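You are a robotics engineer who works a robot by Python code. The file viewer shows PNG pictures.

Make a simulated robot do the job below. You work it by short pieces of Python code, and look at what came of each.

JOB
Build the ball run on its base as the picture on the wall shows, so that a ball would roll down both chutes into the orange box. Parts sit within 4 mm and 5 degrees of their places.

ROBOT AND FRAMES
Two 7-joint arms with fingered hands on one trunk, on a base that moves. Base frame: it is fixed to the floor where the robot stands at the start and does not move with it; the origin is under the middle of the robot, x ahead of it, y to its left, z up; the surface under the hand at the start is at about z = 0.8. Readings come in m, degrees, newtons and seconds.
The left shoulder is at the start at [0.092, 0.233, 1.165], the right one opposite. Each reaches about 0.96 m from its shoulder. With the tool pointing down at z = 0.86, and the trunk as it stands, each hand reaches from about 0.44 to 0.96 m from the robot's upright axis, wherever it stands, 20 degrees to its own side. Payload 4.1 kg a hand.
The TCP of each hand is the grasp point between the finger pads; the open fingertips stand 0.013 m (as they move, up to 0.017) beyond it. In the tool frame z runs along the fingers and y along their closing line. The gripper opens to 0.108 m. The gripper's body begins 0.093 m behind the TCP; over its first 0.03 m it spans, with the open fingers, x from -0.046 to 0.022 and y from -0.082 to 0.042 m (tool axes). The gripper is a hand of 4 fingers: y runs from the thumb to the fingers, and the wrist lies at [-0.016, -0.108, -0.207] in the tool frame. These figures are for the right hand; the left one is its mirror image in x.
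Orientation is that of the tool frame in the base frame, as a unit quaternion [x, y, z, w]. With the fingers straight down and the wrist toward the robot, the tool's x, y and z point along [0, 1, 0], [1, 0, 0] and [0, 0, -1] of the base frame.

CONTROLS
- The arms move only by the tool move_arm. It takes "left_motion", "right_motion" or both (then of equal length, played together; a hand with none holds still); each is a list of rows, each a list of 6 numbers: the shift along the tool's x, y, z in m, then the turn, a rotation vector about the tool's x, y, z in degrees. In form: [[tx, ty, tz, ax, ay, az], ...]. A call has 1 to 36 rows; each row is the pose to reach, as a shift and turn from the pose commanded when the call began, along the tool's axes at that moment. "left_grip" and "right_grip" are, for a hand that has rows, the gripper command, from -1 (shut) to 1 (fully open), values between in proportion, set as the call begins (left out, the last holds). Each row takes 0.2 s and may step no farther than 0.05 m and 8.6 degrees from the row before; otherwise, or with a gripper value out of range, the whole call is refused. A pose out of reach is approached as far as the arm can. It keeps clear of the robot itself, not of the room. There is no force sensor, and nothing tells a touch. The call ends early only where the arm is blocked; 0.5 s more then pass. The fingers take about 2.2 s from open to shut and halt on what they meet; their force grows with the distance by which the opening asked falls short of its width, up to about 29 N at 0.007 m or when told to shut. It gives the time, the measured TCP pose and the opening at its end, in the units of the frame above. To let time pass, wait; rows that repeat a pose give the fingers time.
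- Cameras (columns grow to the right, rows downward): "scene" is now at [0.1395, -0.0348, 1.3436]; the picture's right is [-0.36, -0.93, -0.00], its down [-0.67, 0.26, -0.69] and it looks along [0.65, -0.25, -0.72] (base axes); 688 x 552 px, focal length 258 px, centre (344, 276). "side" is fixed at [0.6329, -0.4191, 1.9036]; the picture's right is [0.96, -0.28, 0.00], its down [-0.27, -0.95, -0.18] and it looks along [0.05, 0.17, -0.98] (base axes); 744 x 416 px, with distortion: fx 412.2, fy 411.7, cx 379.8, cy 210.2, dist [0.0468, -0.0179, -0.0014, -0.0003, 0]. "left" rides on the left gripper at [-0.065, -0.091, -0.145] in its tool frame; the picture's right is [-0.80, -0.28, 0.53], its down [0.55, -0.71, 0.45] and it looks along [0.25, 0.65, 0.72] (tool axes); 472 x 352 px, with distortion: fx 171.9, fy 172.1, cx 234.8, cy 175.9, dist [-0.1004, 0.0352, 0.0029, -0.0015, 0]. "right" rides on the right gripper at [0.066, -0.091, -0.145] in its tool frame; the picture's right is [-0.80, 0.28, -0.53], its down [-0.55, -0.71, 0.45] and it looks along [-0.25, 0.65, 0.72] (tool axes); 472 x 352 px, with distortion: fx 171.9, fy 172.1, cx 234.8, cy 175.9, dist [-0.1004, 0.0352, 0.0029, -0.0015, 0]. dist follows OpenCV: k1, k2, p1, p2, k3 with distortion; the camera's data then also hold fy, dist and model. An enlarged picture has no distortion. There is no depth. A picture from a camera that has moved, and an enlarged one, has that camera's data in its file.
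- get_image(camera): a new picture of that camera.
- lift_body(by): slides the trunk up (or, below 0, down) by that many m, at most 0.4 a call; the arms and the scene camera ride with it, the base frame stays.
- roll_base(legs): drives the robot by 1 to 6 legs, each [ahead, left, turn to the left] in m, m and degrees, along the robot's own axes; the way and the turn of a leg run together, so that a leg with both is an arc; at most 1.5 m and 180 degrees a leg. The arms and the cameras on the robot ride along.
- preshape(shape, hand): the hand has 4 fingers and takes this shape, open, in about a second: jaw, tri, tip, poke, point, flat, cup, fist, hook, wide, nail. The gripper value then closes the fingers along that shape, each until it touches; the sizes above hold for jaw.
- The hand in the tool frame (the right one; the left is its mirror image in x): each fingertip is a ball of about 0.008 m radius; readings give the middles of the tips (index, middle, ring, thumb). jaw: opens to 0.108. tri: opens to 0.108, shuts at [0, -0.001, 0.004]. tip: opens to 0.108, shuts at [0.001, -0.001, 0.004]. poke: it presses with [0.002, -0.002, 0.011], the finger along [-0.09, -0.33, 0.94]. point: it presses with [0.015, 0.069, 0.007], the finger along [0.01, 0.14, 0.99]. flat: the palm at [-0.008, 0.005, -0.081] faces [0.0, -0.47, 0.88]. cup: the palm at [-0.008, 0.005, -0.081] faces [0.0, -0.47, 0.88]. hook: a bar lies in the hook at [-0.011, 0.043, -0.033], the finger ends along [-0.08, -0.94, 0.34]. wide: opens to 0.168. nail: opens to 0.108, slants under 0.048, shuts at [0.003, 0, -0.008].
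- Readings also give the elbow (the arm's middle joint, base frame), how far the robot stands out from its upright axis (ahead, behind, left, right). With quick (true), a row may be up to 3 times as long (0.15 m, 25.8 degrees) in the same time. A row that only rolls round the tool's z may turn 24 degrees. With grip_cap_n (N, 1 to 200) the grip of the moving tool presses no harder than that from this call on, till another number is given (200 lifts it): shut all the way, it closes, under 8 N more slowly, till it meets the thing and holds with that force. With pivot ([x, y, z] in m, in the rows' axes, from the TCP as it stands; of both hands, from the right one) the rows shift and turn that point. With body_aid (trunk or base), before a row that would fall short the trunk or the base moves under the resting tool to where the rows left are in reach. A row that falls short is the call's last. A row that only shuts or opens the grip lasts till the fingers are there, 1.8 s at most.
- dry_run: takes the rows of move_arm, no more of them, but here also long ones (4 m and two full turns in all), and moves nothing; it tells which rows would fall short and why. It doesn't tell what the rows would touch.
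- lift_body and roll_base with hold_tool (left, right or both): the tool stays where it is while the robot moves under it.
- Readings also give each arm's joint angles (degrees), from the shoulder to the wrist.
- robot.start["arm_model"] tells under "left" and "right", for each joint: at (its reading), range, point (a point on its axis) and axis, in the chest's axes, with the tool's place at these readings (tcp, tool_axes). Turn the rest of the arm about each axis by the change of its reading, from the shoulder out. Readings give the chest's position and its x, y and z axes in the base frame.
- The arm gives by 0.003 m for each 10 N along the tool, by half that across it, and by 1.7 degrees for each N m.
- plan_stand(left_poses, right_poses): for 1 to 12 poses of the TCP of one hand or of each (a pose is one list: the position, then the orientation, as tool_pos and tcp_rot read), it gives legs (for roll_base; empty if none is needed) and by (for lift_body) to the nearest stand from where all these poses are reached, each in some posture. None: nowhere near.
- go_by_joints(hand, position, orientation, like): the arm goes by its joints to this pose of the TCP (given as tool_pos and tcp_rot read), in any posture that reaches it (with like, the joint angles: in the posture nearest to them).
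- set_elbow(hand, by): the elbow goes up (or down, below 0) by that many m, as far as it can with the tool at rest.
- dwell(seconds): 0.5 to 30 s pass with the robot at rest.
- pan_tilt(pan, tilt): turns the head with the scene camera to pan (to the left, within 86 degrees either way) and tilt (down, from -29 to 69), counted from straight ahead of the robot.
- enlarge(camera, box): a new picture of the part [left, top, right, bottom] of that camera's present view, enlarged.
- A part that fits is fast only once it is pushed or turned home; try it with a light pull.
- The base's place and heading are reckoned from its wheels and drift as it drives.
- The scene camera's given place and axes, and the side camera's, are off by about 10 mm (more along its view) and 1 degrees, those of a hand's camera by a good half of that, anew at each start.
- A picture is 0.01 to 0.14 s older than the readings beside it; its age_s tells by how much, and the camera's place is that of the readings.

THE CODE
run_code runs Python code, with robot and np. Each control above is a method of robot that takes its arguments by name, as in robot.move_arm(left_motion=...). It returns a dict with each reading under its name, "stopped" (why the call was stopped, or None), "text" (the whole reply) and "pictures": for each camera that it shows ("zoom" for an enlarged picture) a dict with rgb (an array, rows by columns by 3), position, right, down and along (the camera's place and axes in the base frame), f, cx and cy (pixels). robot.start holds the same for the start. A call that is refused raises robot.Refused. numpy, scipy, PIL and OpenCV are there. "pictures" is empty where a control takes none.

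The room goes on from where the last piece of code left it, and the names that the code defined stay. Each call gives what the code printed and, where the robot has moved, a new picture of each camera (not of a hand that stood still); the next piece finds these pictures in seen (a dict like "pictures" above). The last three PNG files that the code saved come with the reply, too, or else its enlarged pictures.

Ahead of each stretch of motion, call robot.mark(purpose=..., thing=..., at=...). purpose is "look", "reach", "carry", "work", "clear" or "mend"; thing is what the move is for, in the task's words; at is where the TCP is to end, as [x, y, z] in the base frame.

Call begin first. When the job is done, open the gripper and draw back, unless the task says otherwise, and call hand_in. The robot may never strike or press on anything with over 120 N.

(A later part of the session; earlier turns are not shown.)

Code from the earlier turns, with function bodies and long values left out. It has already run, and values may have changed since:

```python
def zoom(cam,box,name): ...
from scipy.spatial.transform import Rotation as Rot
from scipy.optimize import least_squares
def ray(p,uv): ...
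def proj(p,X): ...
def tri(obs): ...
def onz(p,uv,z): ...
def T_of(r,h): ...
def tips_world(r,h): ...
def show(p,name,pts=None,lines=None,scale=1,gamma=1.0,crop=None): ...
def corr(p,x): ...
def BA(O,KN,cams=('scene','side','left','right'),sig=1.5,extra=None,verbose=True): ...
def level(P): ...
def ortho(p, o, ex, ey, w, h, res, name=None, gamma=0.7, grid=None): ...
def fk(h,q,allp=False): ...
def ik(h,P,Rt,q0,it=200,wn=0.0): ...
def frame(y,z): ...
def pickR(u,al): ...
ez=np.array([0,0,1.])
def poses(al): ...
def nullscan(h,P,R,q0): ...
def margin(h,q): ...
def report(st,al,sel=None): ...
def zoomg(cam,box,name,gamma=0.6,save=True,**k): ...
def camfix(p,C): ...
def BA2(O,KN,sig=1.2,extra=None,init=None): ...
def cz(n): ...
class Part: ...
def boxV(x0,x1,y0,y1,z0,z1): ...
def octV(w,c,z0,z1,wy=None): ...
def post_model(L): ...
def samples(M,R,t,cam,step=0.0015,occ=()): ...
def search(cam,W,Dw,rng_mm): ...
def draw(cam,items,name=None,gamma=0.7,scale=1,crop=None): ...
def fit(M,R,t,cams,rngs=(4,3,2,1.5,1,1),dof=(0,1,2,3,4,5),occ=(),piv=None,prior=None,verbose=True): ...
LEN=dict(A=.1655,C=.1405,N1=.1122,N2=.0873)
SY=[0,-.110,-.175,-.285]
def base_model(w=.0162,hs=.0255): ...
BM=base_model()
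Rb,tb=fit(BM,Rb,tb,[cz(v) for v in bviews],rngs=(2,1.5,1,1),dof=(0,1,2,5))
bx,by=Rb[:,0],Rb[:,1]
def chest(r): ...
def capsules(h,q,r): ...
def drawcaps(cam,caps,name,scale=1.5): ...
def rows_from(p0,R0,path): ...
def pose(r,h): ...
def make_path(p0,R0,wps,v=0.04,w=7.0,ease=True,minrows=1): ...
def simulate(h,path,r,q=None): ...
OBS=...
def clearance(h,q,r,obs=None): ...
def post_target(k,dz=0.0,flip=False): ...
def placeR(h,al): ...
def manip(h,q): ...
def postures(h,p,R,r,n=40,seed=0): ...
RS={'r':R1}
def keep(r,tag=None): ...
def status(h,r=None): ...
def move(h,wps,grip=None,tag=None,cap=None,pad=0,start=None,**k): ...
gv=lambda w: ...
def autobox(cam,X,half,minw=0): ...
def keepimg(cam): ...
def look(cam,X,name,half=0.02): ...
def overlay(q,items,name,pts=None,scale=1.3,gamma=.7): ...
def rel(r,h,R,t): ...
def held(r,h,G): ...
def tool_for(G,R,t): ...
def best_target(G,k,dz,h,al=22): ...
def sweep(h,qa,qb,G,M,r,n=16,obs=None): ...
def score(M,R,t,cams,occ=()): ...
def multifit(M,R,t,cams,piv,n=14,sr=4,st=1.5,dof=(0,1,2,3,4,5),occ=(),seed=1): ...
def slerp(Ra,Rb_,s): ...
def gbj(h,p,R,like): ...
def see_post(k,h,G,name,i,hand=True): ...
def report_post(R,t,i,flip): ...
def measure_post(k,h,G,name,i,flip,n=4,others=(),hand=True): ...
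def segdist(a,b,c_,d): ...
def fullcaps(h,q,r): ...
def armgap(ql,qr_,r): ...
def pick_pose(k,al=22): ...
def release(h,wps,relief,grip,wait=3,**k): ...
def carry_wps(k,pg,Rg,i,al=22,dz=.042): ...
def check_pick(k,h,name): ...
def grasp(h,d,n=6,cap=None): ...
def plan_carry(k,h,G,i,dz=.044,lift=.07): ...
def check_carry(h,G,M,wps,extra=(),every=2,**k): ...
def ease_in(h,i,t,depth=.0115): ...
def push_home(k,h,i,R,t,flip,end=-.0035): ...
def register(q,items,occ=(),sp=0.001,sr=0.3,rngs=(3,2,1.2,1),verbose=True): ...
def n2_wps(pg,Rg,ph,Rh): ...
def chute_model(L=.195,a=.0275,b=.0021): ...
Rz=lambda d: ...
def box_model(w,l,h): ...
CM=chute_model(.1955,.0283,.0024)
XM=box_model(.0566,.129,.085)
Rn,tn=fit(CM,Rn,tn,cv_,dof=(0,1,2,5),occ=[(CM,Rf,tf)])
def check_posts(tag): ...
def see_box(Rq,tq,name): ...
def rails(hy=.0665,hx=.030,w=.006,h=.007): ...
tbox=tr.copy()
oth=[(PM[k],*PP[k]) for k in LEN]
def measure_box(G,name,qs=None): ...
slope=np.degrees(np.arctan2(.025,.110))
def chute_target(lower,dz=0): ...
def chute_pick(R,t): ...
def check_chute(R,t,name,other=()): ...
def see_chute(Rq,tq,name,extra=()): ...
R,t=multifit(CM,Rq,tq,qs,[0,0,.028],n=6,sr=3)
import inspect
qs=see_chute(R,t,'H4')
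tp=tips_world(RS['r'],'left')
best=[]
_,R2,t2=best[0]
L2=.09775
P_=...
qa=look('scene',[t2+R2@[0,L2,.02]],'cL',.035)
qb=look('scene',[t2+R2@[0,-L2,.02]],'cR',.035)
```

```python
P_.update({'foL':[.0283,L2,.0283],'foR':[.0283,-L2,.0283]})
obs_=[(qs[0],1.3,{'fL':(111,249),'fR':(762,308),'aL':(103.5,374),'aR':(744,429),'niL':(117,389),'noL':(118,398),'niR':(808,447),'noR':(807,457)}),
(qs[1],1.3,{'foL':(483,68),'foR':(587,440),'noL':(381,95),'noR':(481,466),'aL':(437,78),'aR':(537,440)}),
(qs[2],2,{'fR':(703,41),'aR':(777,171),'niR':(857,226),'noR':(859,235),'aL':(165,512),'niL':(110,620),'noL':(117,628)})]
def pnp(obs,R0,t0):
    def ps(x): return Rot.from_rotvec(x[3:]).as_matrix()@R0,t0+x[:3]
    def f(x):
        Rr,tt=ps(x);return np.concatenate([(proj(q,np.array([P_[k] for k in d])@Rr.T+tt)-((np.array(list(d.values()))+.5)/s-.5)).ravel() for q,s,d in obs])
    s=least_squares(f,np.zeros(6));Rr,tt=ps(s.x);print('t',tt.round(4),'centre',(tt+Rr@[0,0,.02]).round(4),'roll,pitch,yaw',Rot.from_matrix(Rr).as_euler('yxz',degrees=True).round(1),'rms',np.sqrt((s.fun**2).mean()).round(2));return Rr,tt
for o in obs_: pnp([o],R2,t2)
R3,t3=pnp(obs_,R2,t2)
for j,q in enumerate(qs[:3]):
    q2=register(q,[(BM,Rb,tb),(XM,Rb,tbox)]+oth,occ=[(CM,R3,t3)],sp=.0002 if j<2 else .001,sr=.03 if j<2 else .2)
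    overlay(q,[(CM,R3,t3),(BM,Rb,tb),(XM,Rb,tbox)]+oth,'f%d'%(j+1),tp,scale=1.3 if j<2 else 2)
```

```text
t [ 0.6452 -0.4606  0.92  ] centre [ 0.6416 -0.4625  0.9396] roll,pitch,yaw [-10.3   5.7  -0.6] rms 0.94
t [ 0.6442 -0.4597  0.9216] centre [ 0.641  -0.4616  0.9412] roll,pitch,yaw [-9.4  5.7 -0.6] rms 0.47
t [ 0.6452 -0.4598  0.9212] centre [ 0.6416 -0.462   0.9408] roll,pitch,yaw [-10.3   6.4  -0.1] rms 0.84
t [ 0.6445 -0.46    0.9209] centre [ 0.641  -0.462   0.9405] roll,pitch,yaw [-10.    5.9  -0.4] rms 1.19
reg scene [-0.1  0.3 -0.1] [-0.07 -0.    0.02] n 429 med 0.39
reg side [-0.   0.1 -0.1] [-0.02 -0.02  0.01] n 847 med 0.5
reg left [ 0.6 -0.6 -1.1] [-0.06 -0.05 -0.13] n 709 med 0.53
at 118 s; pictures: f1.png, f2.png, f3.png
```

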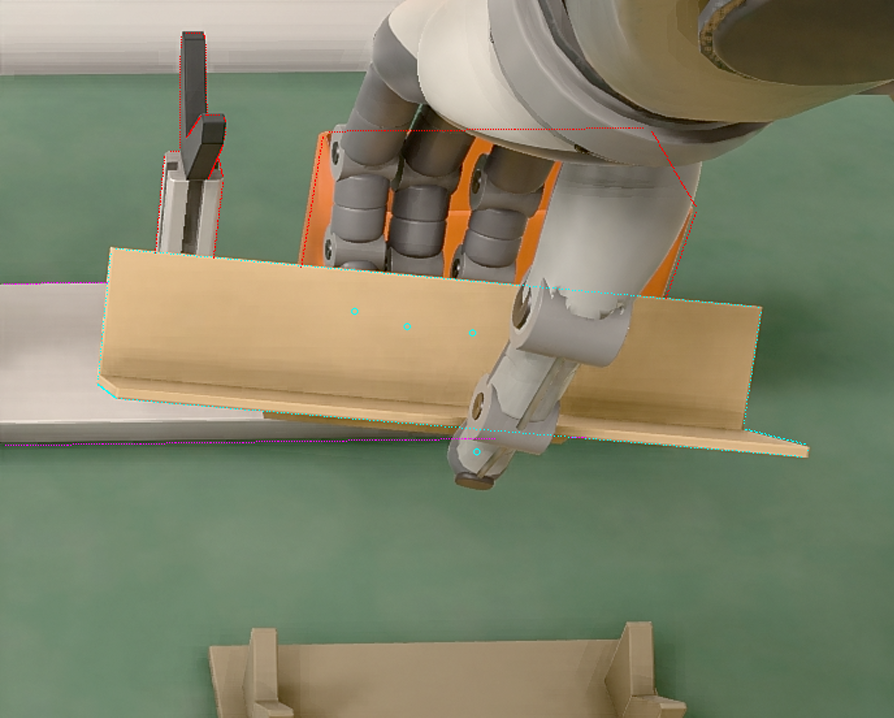

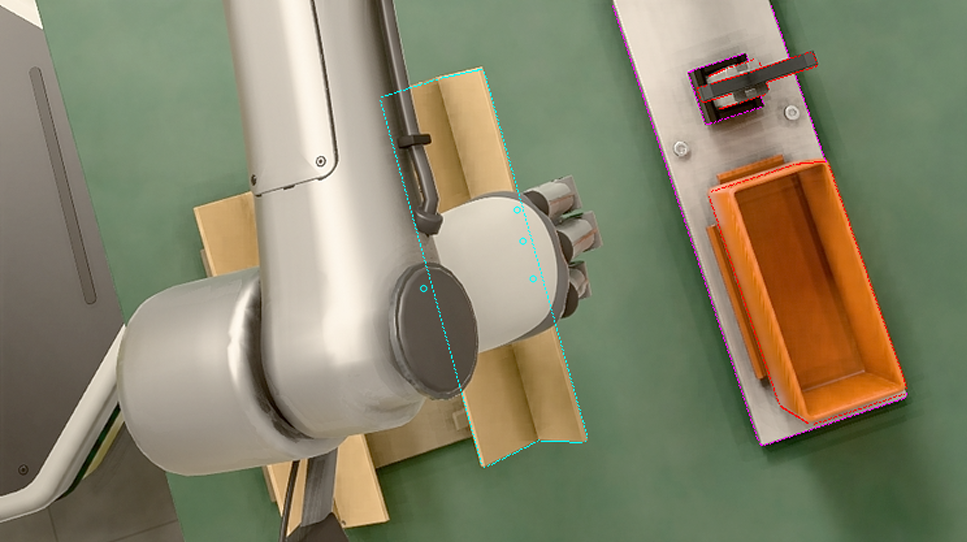

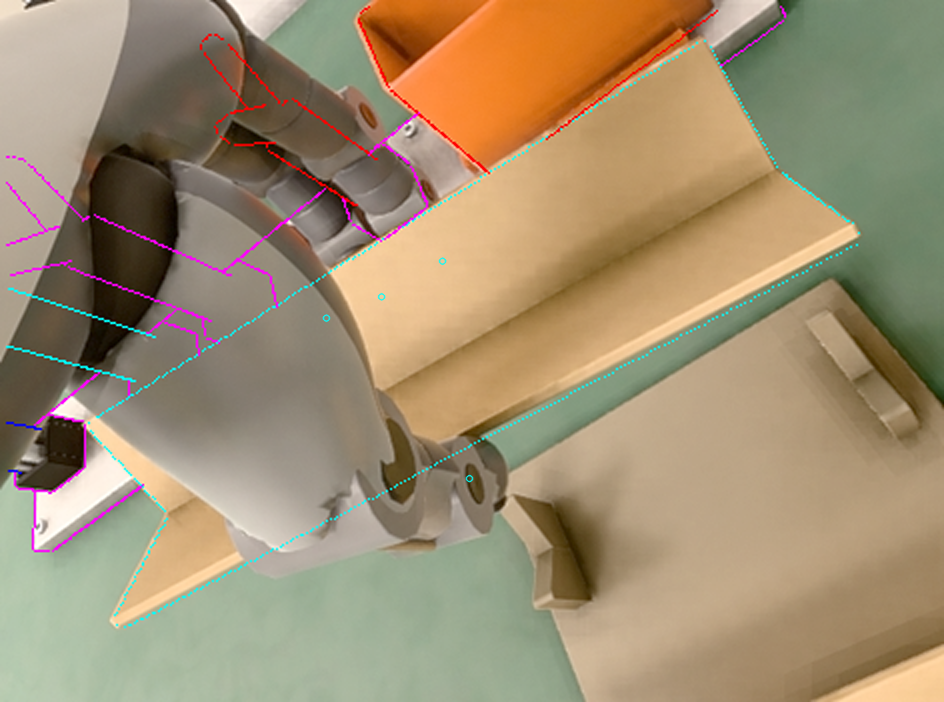

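```python
R,t=R3,t3
G=rel(RS['r'],'left',R,t);print('G',Rot.from_matrix(G[0]).as_euler('xyz',degrees=True).round(1),G[1].round(4))
print('tips in chute frame',((tips_world(RS['r'],'left')-t)@R*1000).round(1).tolist())
fin=CM[2].V@R.T+t
q=look('scene',[t+R@[0,.06,0],t+R@[0,-.06,0]],'fin',.01);show(q,'f1',pts=fin,scale=1.5)
Rl,tl=chute_target(True);pT,RT=tool_for(G,Rl,tl);print(pT.round(4),Rot.from_matrix(RT).as_quat().round(3),RT.round(3))
print(OBS)
print(slope,SY,LEN)
```

```text
G [-177.9   10.7   91.5] [0.0062 0.0075 0.0211]
tips in chute frame [[21.4, -14.7, 13.3], [21.6, 5.4, 13.3], [23.5, 22.1, 15.9], [-33.5, -3.4, 24.8]]
[ 0.8037 -0.3651  0.9464] [ 0.677  0.724  0.    -0.131] [[-0.049  0.981 -0.189]
 [ 0.981  0.084  0.178]
 [ 0.19  -0.177 -0.966]]
{'table': (0.42, 1.06, -0.8, 0.9, 0.7, 0.8), 'side table': (-0.56, 1.06, -1.5, -0.76, 0.7, 0.8), 'knobs': (0.5, 0.69, 0.04, 0.32, 0.8, 0.85), 'chutes': (0.49, 0.65, -0.59, -0.385, 0.8, 0.85), 'wall': (1.05, 1.2, -2, 2, 0, 2), 'sockets': (0.785, 0.825, -0.43, -0.108, 0.8, 0.838), 'peg': (0.61, 0.645, 0.12, 0.155, 0.8, 0.89), 'postA': (0.765, 0.838, -0.137, -0.113, 0.8, 1.018), 'postC': (0.768, 0.84, -0.247, -0.223, 0.8, 0.993), 'postN1': (0.77, 0.842, -0.312, -0.288, 0.8, 0.965), 'postN2': (0.773, 0.845, -0.422, -0.398, 0.8, 0.94), 'box': (0.781, 0.842, -0.594, -0.462, 0.8, 0.897)}
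12.804266065286752 [0, -0.11, -0.175, -0.285] {'A': 0.1655, 'C': 0.1405, 'N1': 0.1122, 'N2': 0.0873}
at 118 s; pictures: f1.png
```

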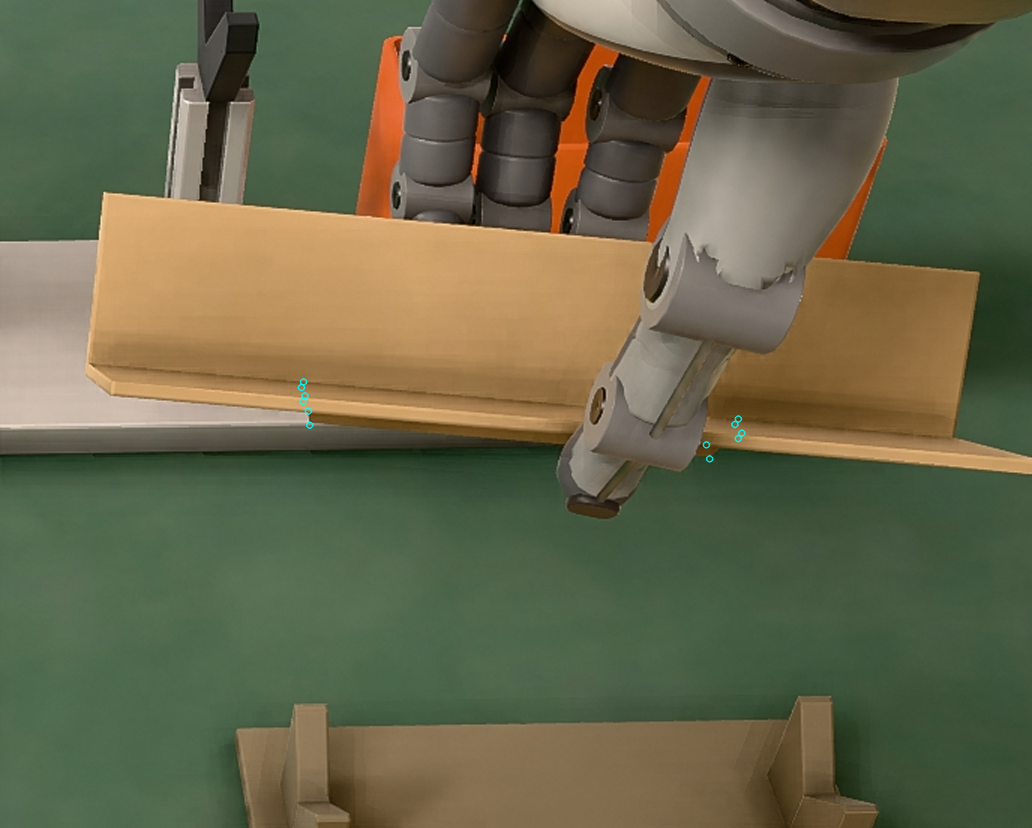

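```python
p0,R0=pose(RS['r'],'left')
wps=[(np.array([.675,-.43,.985]),slerp(R0,RT,.4)),(pT+[-.065,-.012,.058],slerp(R0,RT,.9)),(pT+[-.012,-.002,.053],RT),(pT+ez*.025,RT)]
extra=[(pT+ez*.012,RT),(pT,RT),(pT-ez*.003,RT)]
check_carry('left',G,CM,wps,extra=extra,every=1,v=.025,w=5)
path=make_path(p0,R0,wps,v=.025,w=5)+extra
print(robot.dry_run(left_motion=rows_from(p0,R0,path))['text'])
```

```text
0 [ 0.643 -0.461  0.952] [ 103.   19.  -68.   90. -113.  100.  -92.] e0.000 part: chutes 0.068 arm: 0.148 ('elbow', 'postA') other arm 0.08 ('cam', 'cam')
1 [ 0.652 -0.452  0.964] [ 104.   20.  -67.   88. -111.  100.  -95.] e0.000 part: chutes 0.08 arm: 0.151 ('elbow', 'postA') other arm 0.084 ('cam', 'cam')
2 [ 0.663 -0.442  0.976] [ 104.   21.  -67.   86. -110.  101.  -98.] e0.000 part: postN1 0.089 arm: 0.155 ('elbow', 'postA') other arm 0.092 ('cam', 'cam')
3 [ 0.676 -0.429  0.986] [ 104.   23.  -66.   84. -109.  101. -101.] e0.000 part: postN1 0.08 arm: 0.158 ('elbow', 'postA') other arm 0.105 ('cam', 'cam')
4 [ 0.692 -0.413  0.993] [ 104.   24.  -66.   81. -108.  101. -105.] e0.000 part: postN1 0.072 arm: 0.159 ('elbow', 'postA') other arm 0.125 ('cam', 'cam')
5 [ 0.711 -0.395  1.   ] [ 104.   26.  -67.   78. -107.  101. -110.] e0.000 part: postN2 0.06 arm: 0.161 ('elbow', 'postA') other arm 0.148 ('cam', 'cam')
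6 [ 0.73  -0.381  1.004] [ 104.   26.  -67.   74. -107.  101. -114.] e0.000 part: postN1 0.042 arm: 0.162 ('elbow', 'postA') other arm 0.17 ('cam', 'cam')
7 [ 0.753 -0.374  1.004] [ 104.   26.  -67.   69. -107.  100. -119.] e0.000 part: postN1 0.025 arm: 0.158 ('hand', 'postN1') other arm 0.189 ('cam', 'cam')
8 [ 0.777 -0.369  1.002] [ 104.   25.  -68.   63. -108.   98. -123.] e0.000 part: postN1 0.019 arm: 0.151 ('hand', 'postN1') other arm 0.207 ('cam', 'cam')
9 [ 0.793 -0.367  0.999] [ 104.   24.  -68.   60. -108.   97. -126.] e0.000 part: postN1 0.016 arm: 0.147 ('hand', 'postN1') other arm 0.22 ('cam', 'cam')
10 [ 0.8   -0.366  0.987] [ 103.   23.  -69.   59. -109.   96. -126.] e0.000 part: postN1 0.004 arm: 0.134 ('hand', 'postN1') other arm 0.226 ('cam', 'cam')
11 [ 0.804 -0.365  0.971] [ 101.   23.  -69.   59. -110.   95. -126.] e0.000 part: postN1 0.0 arm: 0.12 ('hand', 'postN1') other arm 0.227 ('cam', 'palm')
12 [ 0.804 -0.365  0.958] [ 100.   23.  -70.   60. -110.   94. -125.] e0.000 part: postN1 0.0 arm: 0.108 ('hand', 'postN1') other arm 0.225 ('cam', 'palm')
13 [ 0.804 -0.365  0.946] [ 100.   23.  -70.   60. -111.   94. -124.] e0.000 part: postN1 0.0 arm: 0.098 ('hand', 'postN1') other arm 0.224 ('cam', 'palm')
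14 [ 0.804 -0.365  0.943] [  99.   23.  -70.   60. -111.   93. -124.] e0.000 part: postN1 0.0 arm: 0.095 ('hand', 'postN1') other arm 0.223 ('cam', 'palm')
every row is in reach
left fingertips at the last pose, as now bent (base frame): [[0.829, -0.37, 0.934], [0.828, -0.352, 0.938], [0.83, -0.336, 0.944], [0.774, -0.364, 0.947]]
at 118 s; pictures: scene, side
```

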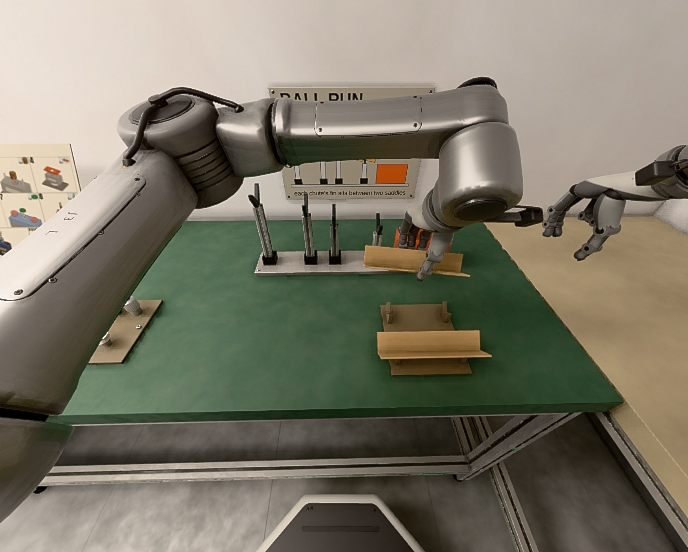

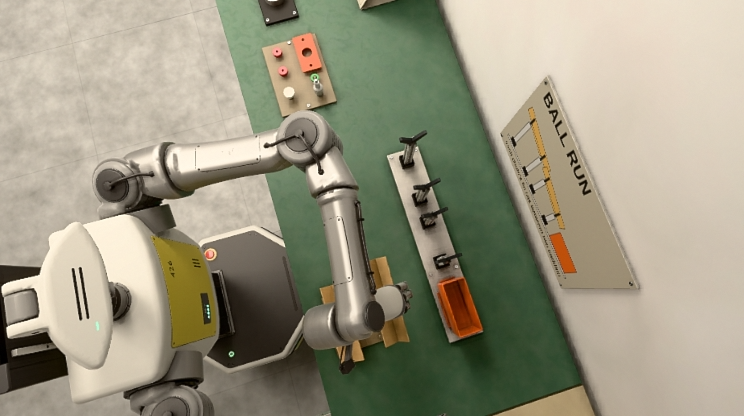

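```python
robot.mark(purpose='carry',thing='far chute to the two low saddles',at=pT.round(4).tolist())
r=move('left',wps,v=.025,w=5)
R,t=held(r,'left',G)
def chute_rep(R,t,lower):
    Rt_,tt_=chute_target(lower);d=(t-tt_)@Rb*1000;a=Rot.from_matrix(R@Rt_.T).as_rotvec(degrees=True)@Rb
    ends=[((t+R@[0,s*.055,0])-(tt_+Rt_@[0,s*.055,0]))@Rb*1000 for s in(1,-1)]
    print('off (bx,by,z) mm',d.round(1),'rot about (bx,by,z)',a.round(1),'at upper saddle',ends[0].round(1),'at lower',ends[1].round(1))
chute_rep(R,t,True)
qs=see_chute(R,t,'H5');tp=tips_world(r,'left')
for j,k in enumerate((0,2,3)): overlay(qs[k],[(CM,R,t)]+oth,'f%d'%(j+1),tp,scale=1.3 if k<2 else 2)
```

```text
rows 12 err mm [ 1.1 -0.1  1.3] deg [-0.17  0.02  0.05]
left pos [0.8048, -0.3652, 0.9727] rot [0.677, 0.725, -0.001, -0.13] gap 0.0413 q [102.1, 23.8, -70.1, 59.7, -108.5, 94.6, -125.1] chest [0.1206, -0.3192, 1.0494] t 120.5
   tips [[-0.0095, 0.0258, 0.0046], [0.0106, 0.0264, 0.0038], [0.0271, 0.0292, -0.0002], [0.0031, -0.0314, 0.0031]]
off (bx,by,z) mm [ 1.1 -0.2 26.3] rot about (bx,by,z) [-0.2  0.   0.1] at upper saddle [ 1.  -0.2 26.2] at lower [ 1.1 -0.2 26.5]
at 120 s; pictures: scene, left, side, f1.png, f2.png, f3.png
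```

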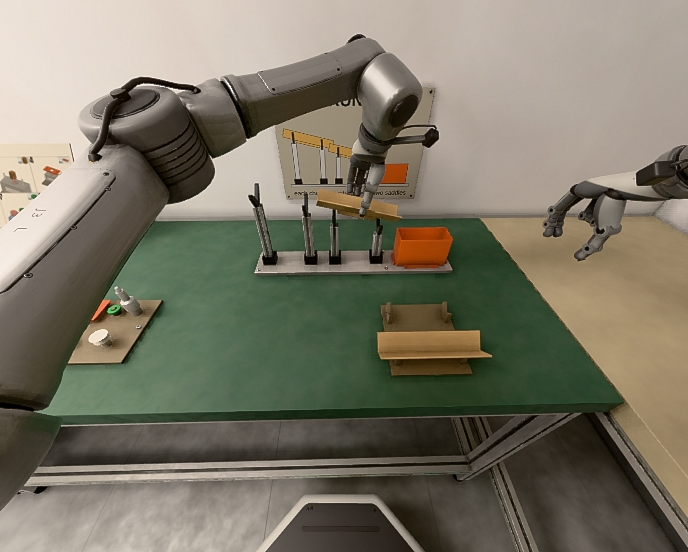

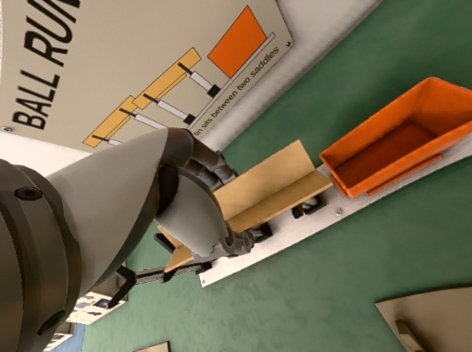

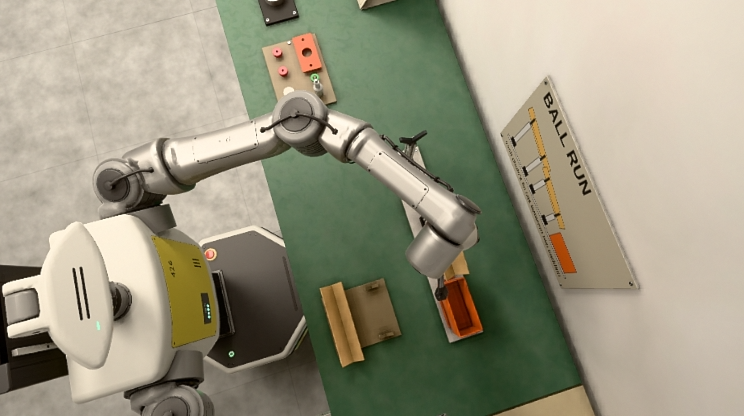

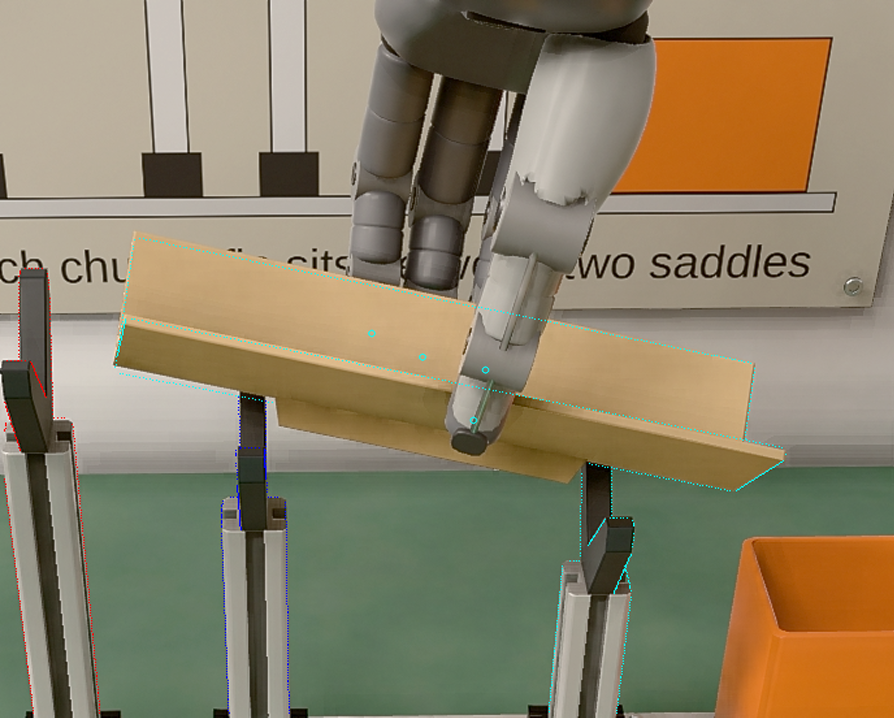

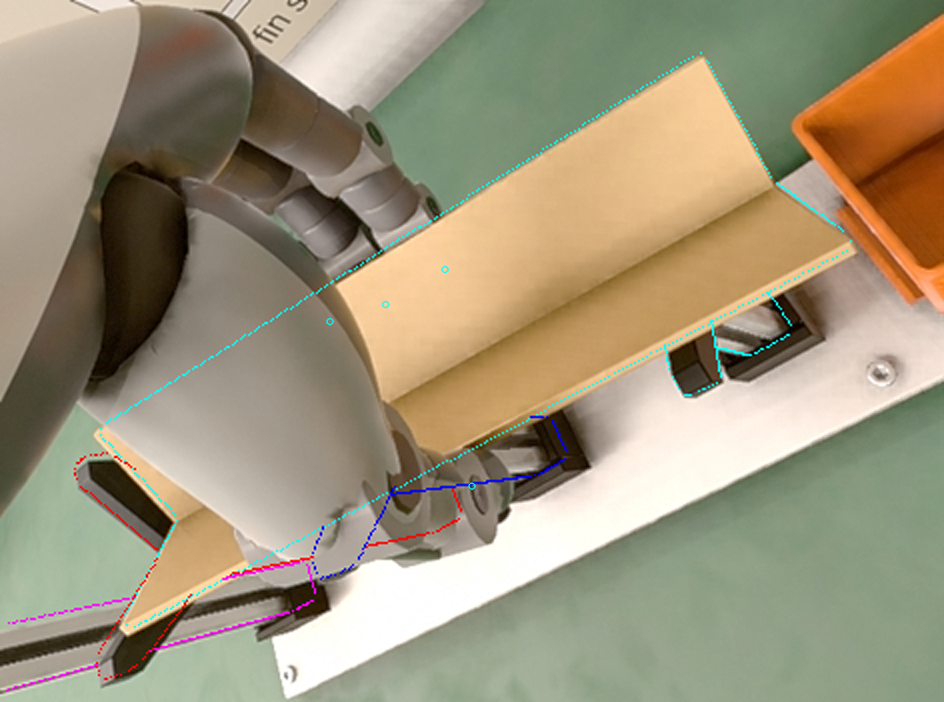

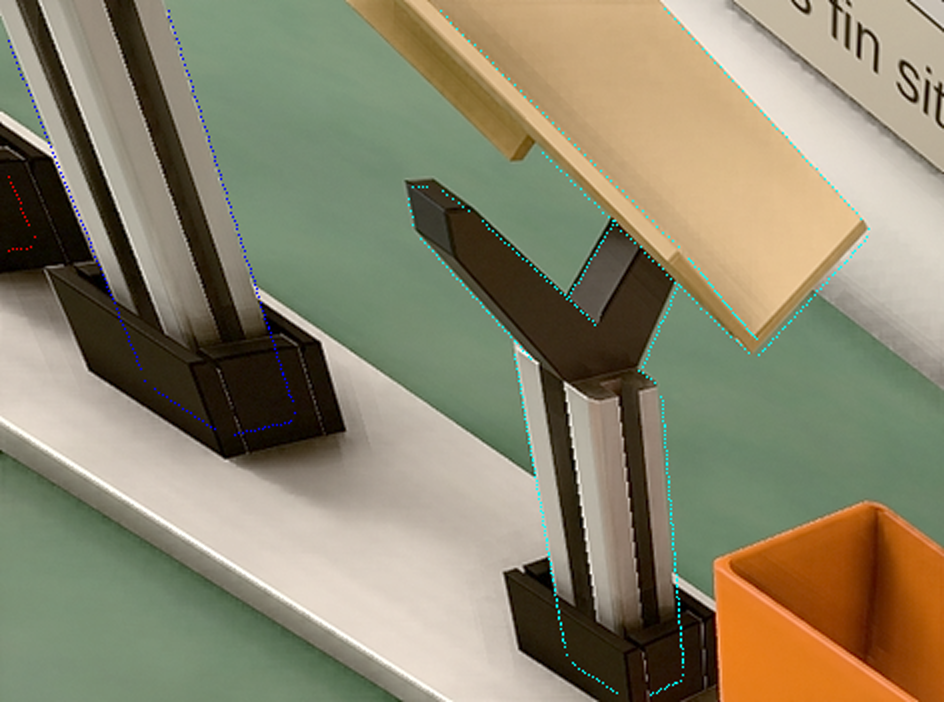

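```python
def regall(qs,R,t,extra=()):
    out=[]
    for q in qs:
        hand=q['cam'] in('left','right')
        out.append(register(q,oth+[(BM,Rb,tb),(XM,Rb,tbox)]+list(extra),occ=[(CM,R,t)],sp=.001 if hand else .0002,sr=.2 if hand else .03))
    return out
qr=regall([qs[0],qs[2],qs[3]],R,t)
for cams in ([qr[0]],[qr[0],qr[1]],[qr[0],qr[2]],qr):
    Rf_,tf_=fit(CM,R,t,cams,rngs=(3,2,1.5,1,1),occ=oth);chute_rep(Rf_,tf_,True)
fin=CM[2].V@Rf_.T+tf_
for j,q in enumerate(qr): overlay(q,[(CM,Rf_,tf_)]+oth,'f%d'%(j+1),fin[[4,5,10,11]],scale=1.3 if j<1 else 2)
```

```text
reg scene [-0.1  0.1 -0.2] [0.   0.01 0.  ] n 757 med 0.39
reg left [ 0.2 -1.3 -1.2] [ 0.17 -0.09  0.13] n 975 med 0.47
reg right [ 1.   4.  -0.7] [0.28 0.11 0.1 ] n 655 med 0.49
fit n [458] med res px [np.float64(0.18)] sd [0.47 0.05 0.24 0.08 0.05 0.15]
off (bx,by,z) mm [ 1.7  0.3 27. ] rot about (bx,by,z) [ 0.5 -1.1  0. ] at upper saddle [ 1.4  0.2 27.5] at lower [ 2.   0.4 26.5]
fit n [459, 280] med res px [np.float64(0.19), np.float64(0.68)] sd [0.06 0.06 0.04 0.03 0.05 0.04]
off (bx,by,z) mm [ 1.7 -0.  27. ] rot about (bx,by,z) [ 0.4 -1.1 -0.2] at upper saddle [ 1.7 -0.1 27.3] at lower [ 1.8  0.  26.6]
fit n [459, 177] med res px [np.float64(0.16), np.float64(0.46)] sd [0.22 0.05 0.11 0.07 0.05 0.12]
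off (bx,by,z) mm [ 2.3 -0.  26.6] rot about (bx,by,z) [ 0.1 -1.  -0.9] at upper saddle [ 2.9 -0.  26.7] at lower [ 1.6  0.  26.6]
fit n [461, 284, 176] med res px [np.float64(0.2), np.float64(0.76), np.float64(0.47)] sd [0.05 0.04 0.03 0.03 0.05 0.04]
off (bx,by,z) mm [ 1.7 -0.1 26.9] rot about (bx,by,z) [ 0.4 -1.1 -0.2] at upper saddle [ 1.7 -0.2 27.3] at lower [ 1.7  0.  26.5]
at 120 s; pictures: f1.png, f2.png, f3.png
```

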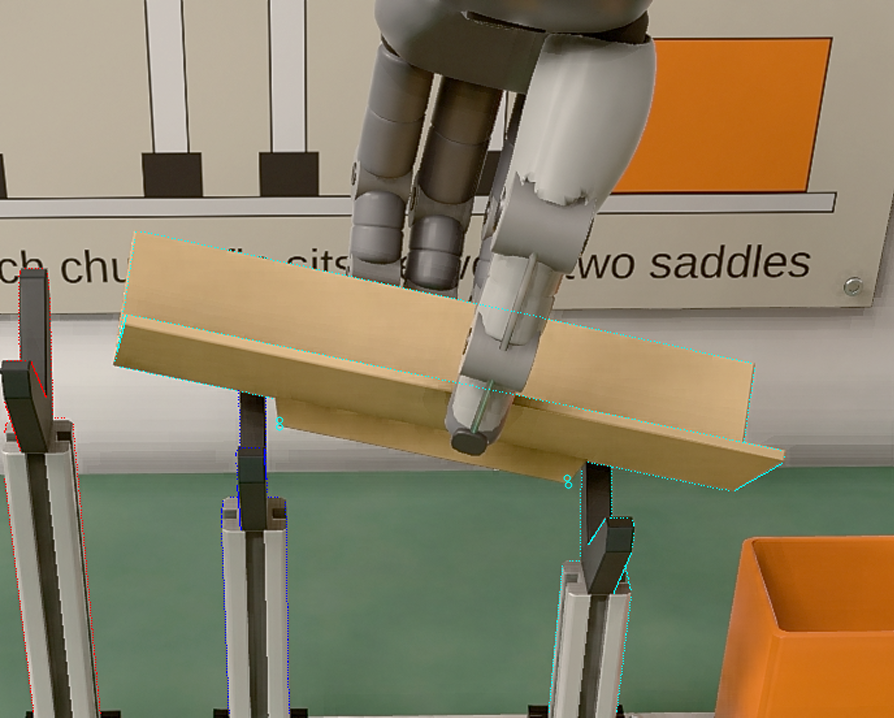

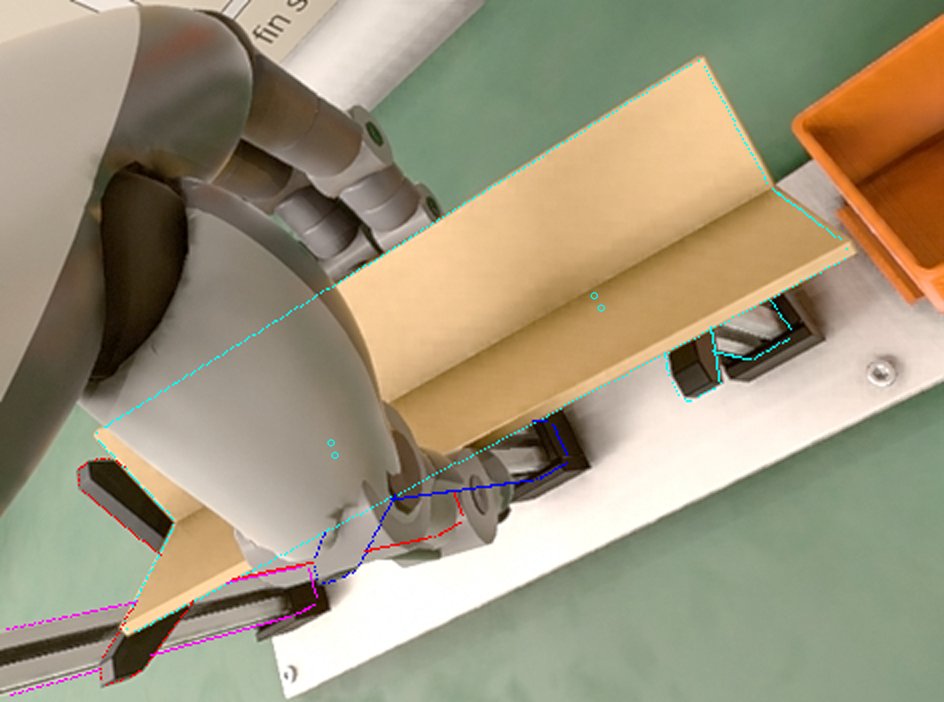

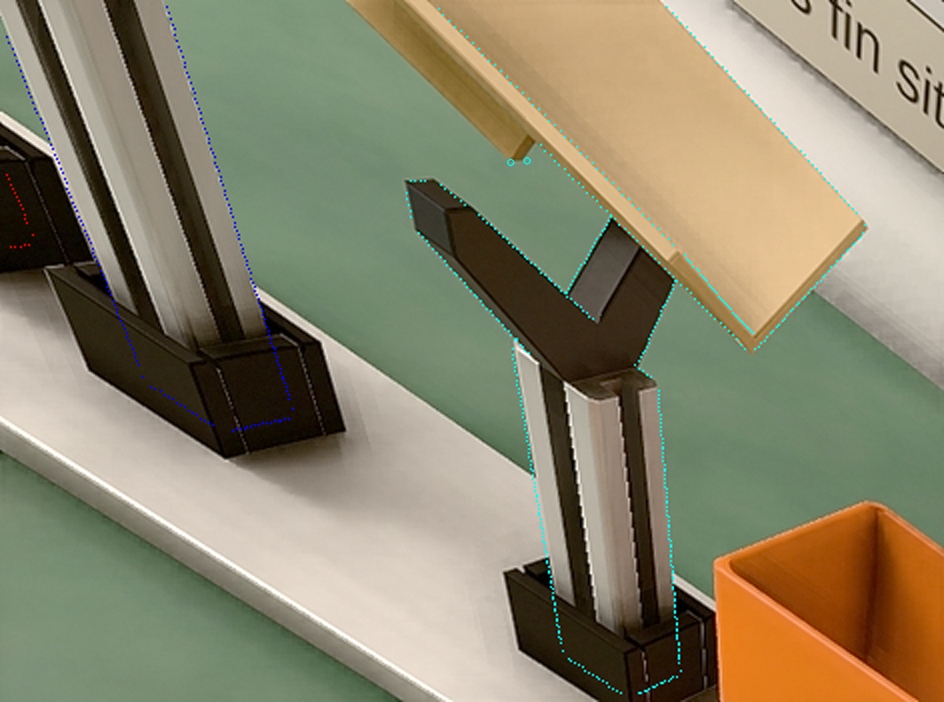

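```python
G=rel(RS['r'],'left',Rf_,tf_)
Rl,tl=chute_target(True,-.0003);pT,RT=tool_for(G,Rl,tl-by*.0004)
robot.mark(purpose='carry',thing='far chute into the two low saddles',at=pT.round(4).tolist())
r=move('left',[(pT+ez*.012,RT),(pT,RT)],v=.008,w=3)
R,t=held(r,'left',G);chute_rep(R,t,True)
qs=see_chute(R,t,'H6');qr=regall([qs[0],qs[2],qs[3]],R,t)
Rf_,tf_=fit(CM,R,t,qr,rngs=(3,2,1.5,1,1),occ=oth);chute_rep(Rf_,tf_,True)
fin=CM[2].V@Rf_.T+tf_
for j,q in enumerate(qr): overlay(q,[(CM,Rf_,tf_)],'f%d'%(j+1),fin[[4,5,10,11]],scale=1.3 if j<1 else 2)
```

```text
rows 5 err mm [-0.6  1.  -0. ] deg [ 0.14 -0.15  0.2 ]
left pos [0.8029, -0.3644, 0.9456] rot [0.674, 0.726, -0.009, -0.134] gap 0.0414 q [100.0, 23.7, -70.9, 60.9, -108.7, 93.4, -123.5] chest [0.1204, -0.3192, 1.0494] t 122.7
   tips [[-0.0095, 0.0258, 0.0046], [0.0098, 0.0267, 0.0025], [0.0271, 0.0292, -0.0002], [0.0017, -0.029, 0.0033]]
off (bx,by,z) mm [-0.6  0.7 -0.3] rot about (bx,by,z) [ 0.1 -0.2  0.2] at upper saddle [-0.8  0.7 -0.2] at lower [-0.4  0.7 -0.4]
reg scene [ 0.   0.1 -0.3] [0.02 0.   0.01] n 986 med 0.48
reg left [ 1.4 -1.  -1.1] [-0.01 -0.02  0.17] n 830 med 0.25
reg right [3.4 3.  0.3] [ 0.06 -0.23  0.11] n 593 med 0.69
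fit n [431, 284, 161] med res px [np.float64(0.26), np.float64(0.5), np.float64(0.53)] sd [0.05 0.05 0.04 0.03 0.05 0.03]
off (bx,by,z) mm [-0.2  0.8 -0. ] rot about (bx,by,z) [-0.1 -0.3 -0.3] at upper saddle [-0.   0.8 -0.1] at lower [-0.4  0.8  0. ]
at 123 s; pictures: scene, left, side, f1.png, f2.png, f3.png
```

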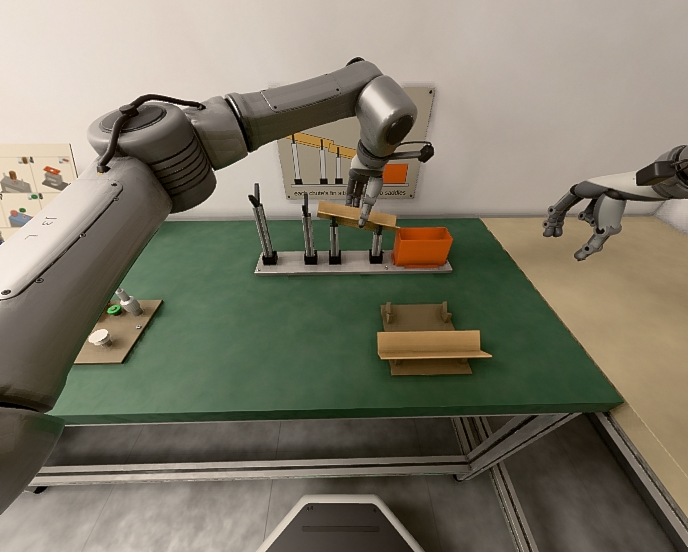

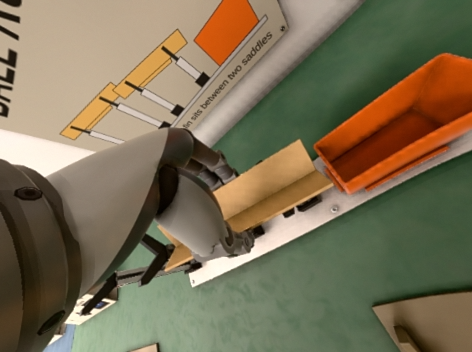

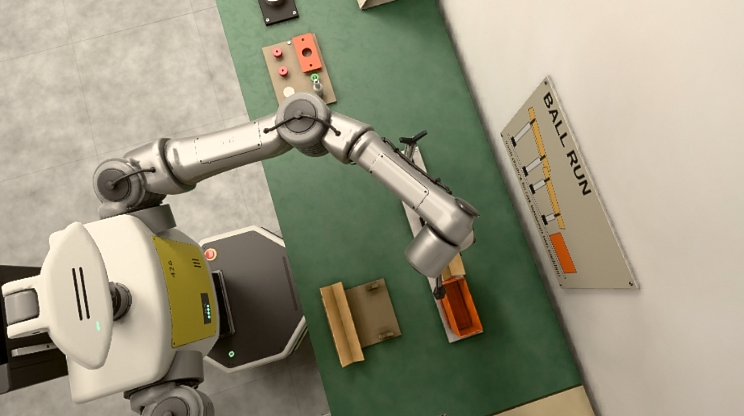

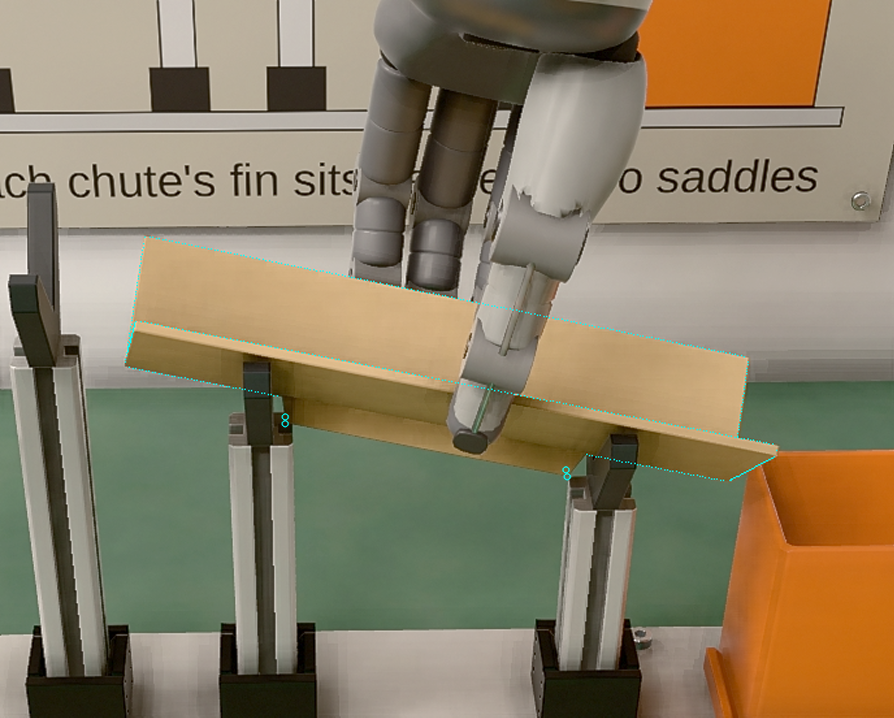

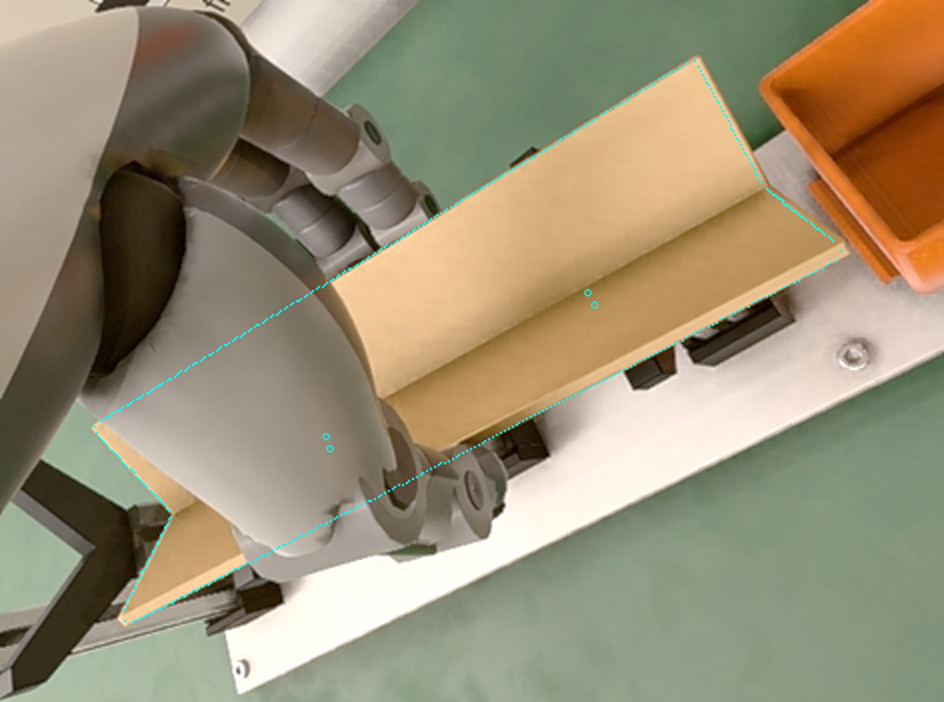

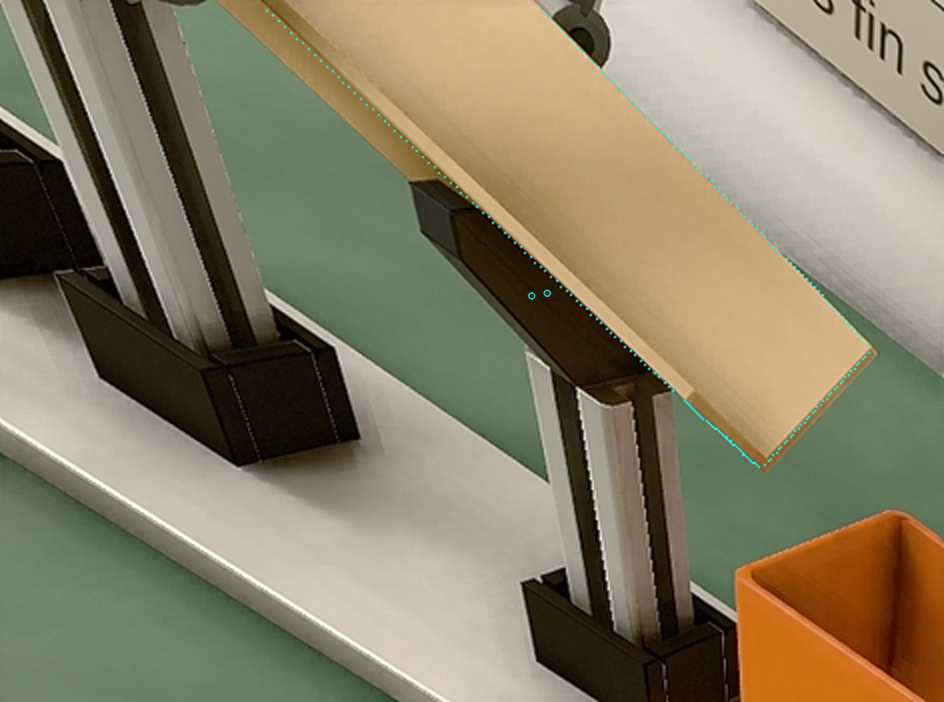

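```python
Glow=rel(RS['r'],'left',Rf_,tf_);Rlow,tlow=Rf_,tf_
print('G',Rot.from_matrix(Glow[0]).as_euler('xyz',degrees=True).round(1),Glow[1].round(4),'TCP in chute',(-Glow[0].T@Glow[1]*1000).round(1))
qn=see_chute(Rn,tn,'N5')
Rn2,tn2=fit(CM,Rn,tn,qn[:2],rngs=(3,2,1.5,1,1));print(tn.round(4),tn2.round(4),Rot.from_matrix(Rn2).as_euler('yxz',degrees=True).round(1))
for j,q in enumerate(qn[:2]): overlay(q,[(CM,Rn2,tn2)],'f%d'%(j+1),scale=1.3)
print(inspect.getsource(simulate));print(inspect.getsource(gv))
print([ (j['range']) for j in robot.start['arm_model']['left']['joints']] if 'joints' in robot.start['arm_model']['left'] else robot.start['arm_model']['left'])
```

```text
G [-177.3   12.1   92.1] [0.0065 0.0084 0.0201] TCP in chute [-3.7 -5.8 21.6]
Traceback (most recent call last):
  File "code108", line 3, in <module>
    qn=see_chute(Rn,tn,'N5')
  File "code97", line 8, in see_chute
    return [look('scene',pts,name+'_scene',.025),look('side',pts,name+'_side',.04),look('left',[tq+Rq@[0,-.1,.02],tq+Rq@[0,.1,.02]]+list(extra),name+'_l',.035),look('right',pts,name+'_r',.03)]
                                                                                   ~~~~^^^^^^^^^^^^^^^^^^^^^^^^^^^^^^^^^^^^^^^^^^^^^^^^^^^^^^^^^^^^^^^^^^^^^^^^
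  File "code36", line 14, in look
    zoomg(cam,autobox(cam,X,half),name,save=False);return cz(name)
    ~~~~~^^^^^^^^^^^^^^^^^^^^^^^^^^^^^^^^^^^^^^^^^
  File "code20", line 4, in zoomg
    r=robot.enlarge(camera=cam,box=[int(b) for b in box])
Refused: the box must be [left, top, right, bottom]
at 123 s; pictures: 422_zoom.png, 424_zoom.png
```

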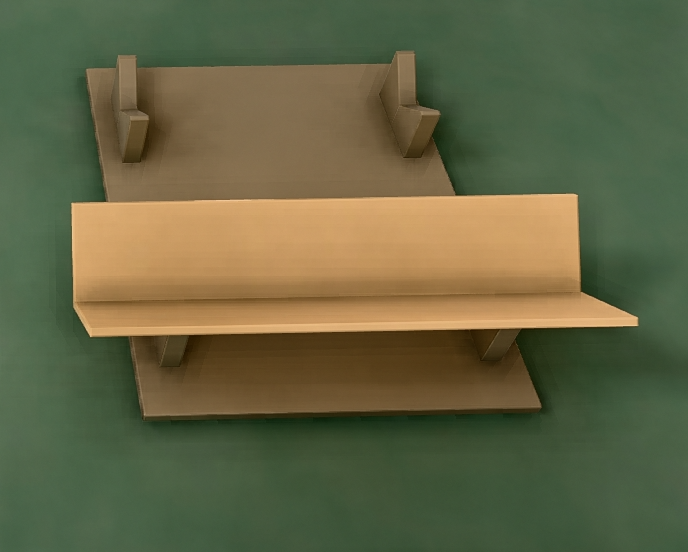

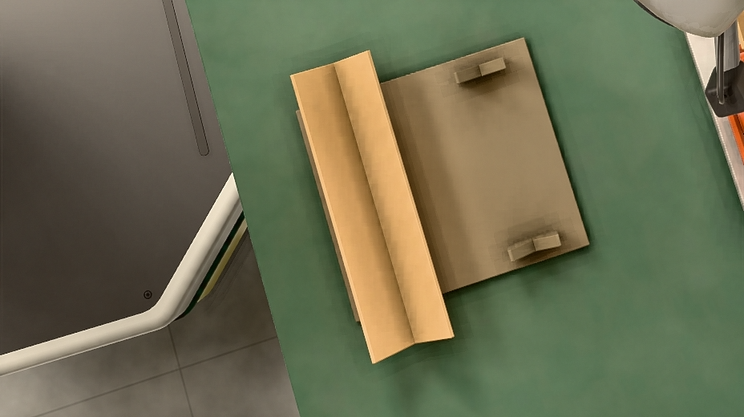

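```python
qn=[cz('N5_scene'),cz('N5_side')]
Rn2,tn2=fit(CM,Rn,tn,qn,rngs=(3,2,1.5,1,1));print(tn.round(4),tn2.round(4),Rot.from_matrix(Rn2).as_euler('yxz',degrees=True).round(1))
for j,q in enumerate(qn[:2]): overlay(q,[(CM,Rn2,tn2)],'f%d'%(j+1),scale=1.3)
am=robot.start['arm_model']['left'];print(am if not isinstance(am,dict) else {k:(v if k!='joints' else [j['range'] for j in v]) for k,v in am.items()})
```

```text
fit n [364, 364] med res px [np.float64(0.17), np.float64(0.0)] sd [0.04 0.04 0.05 0.04 0.07 0.02]
[ 0.5215 -0.4863  0.8196] [ 0.5214 -0.4865  0.8194] [ 0.2 -0.1  1.3]
{'at': [91.07, 42.08, -64.06, 88.62, -115.8, 84.94, -115.25], 'range': [[-66.0, 170.0], [-23.0, 147.0], [-147.0, 147.0], [2.0, 144.0], [-164.0, 164.0], [-115.0, 115.0], [-172.0, 172.0]], 'point': [[0.0661, 0.1674, 0.0003], [0.0877, 0.2345, 0.0214], [0.1919, 0.2801, 0.0378], [0.4465, 0.3579, 0.082], [0.5161, 0.276, 0.1064], [0.5571, 0.046, 0.1133], [0.5905, 0.0459, 0.0696]], 'axis': [[0.001, -0.9558, -0.294], [-0.0219, -0.294, 0.9556], [-0.9065, -0.3973, -0.143], [0.2042, -0.1159, -0.972], [-0.3914, 0.9005, -0.1896], [0.719, 0.4278, 0.5478], [-0.6066, 0.0016, 0.795]], 'slides': [False, False, False, False, False, False, False], 'tcp': [0.6666, 0.0294, -0.093], 'tool_axes': [[-0.0002, 1.0, -0.0021], [1.0, 0.0002, 0.0061], [0.0061, -0.0021, -1.0]]}
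at 123 s; pictures: f1.png, f2.png
```

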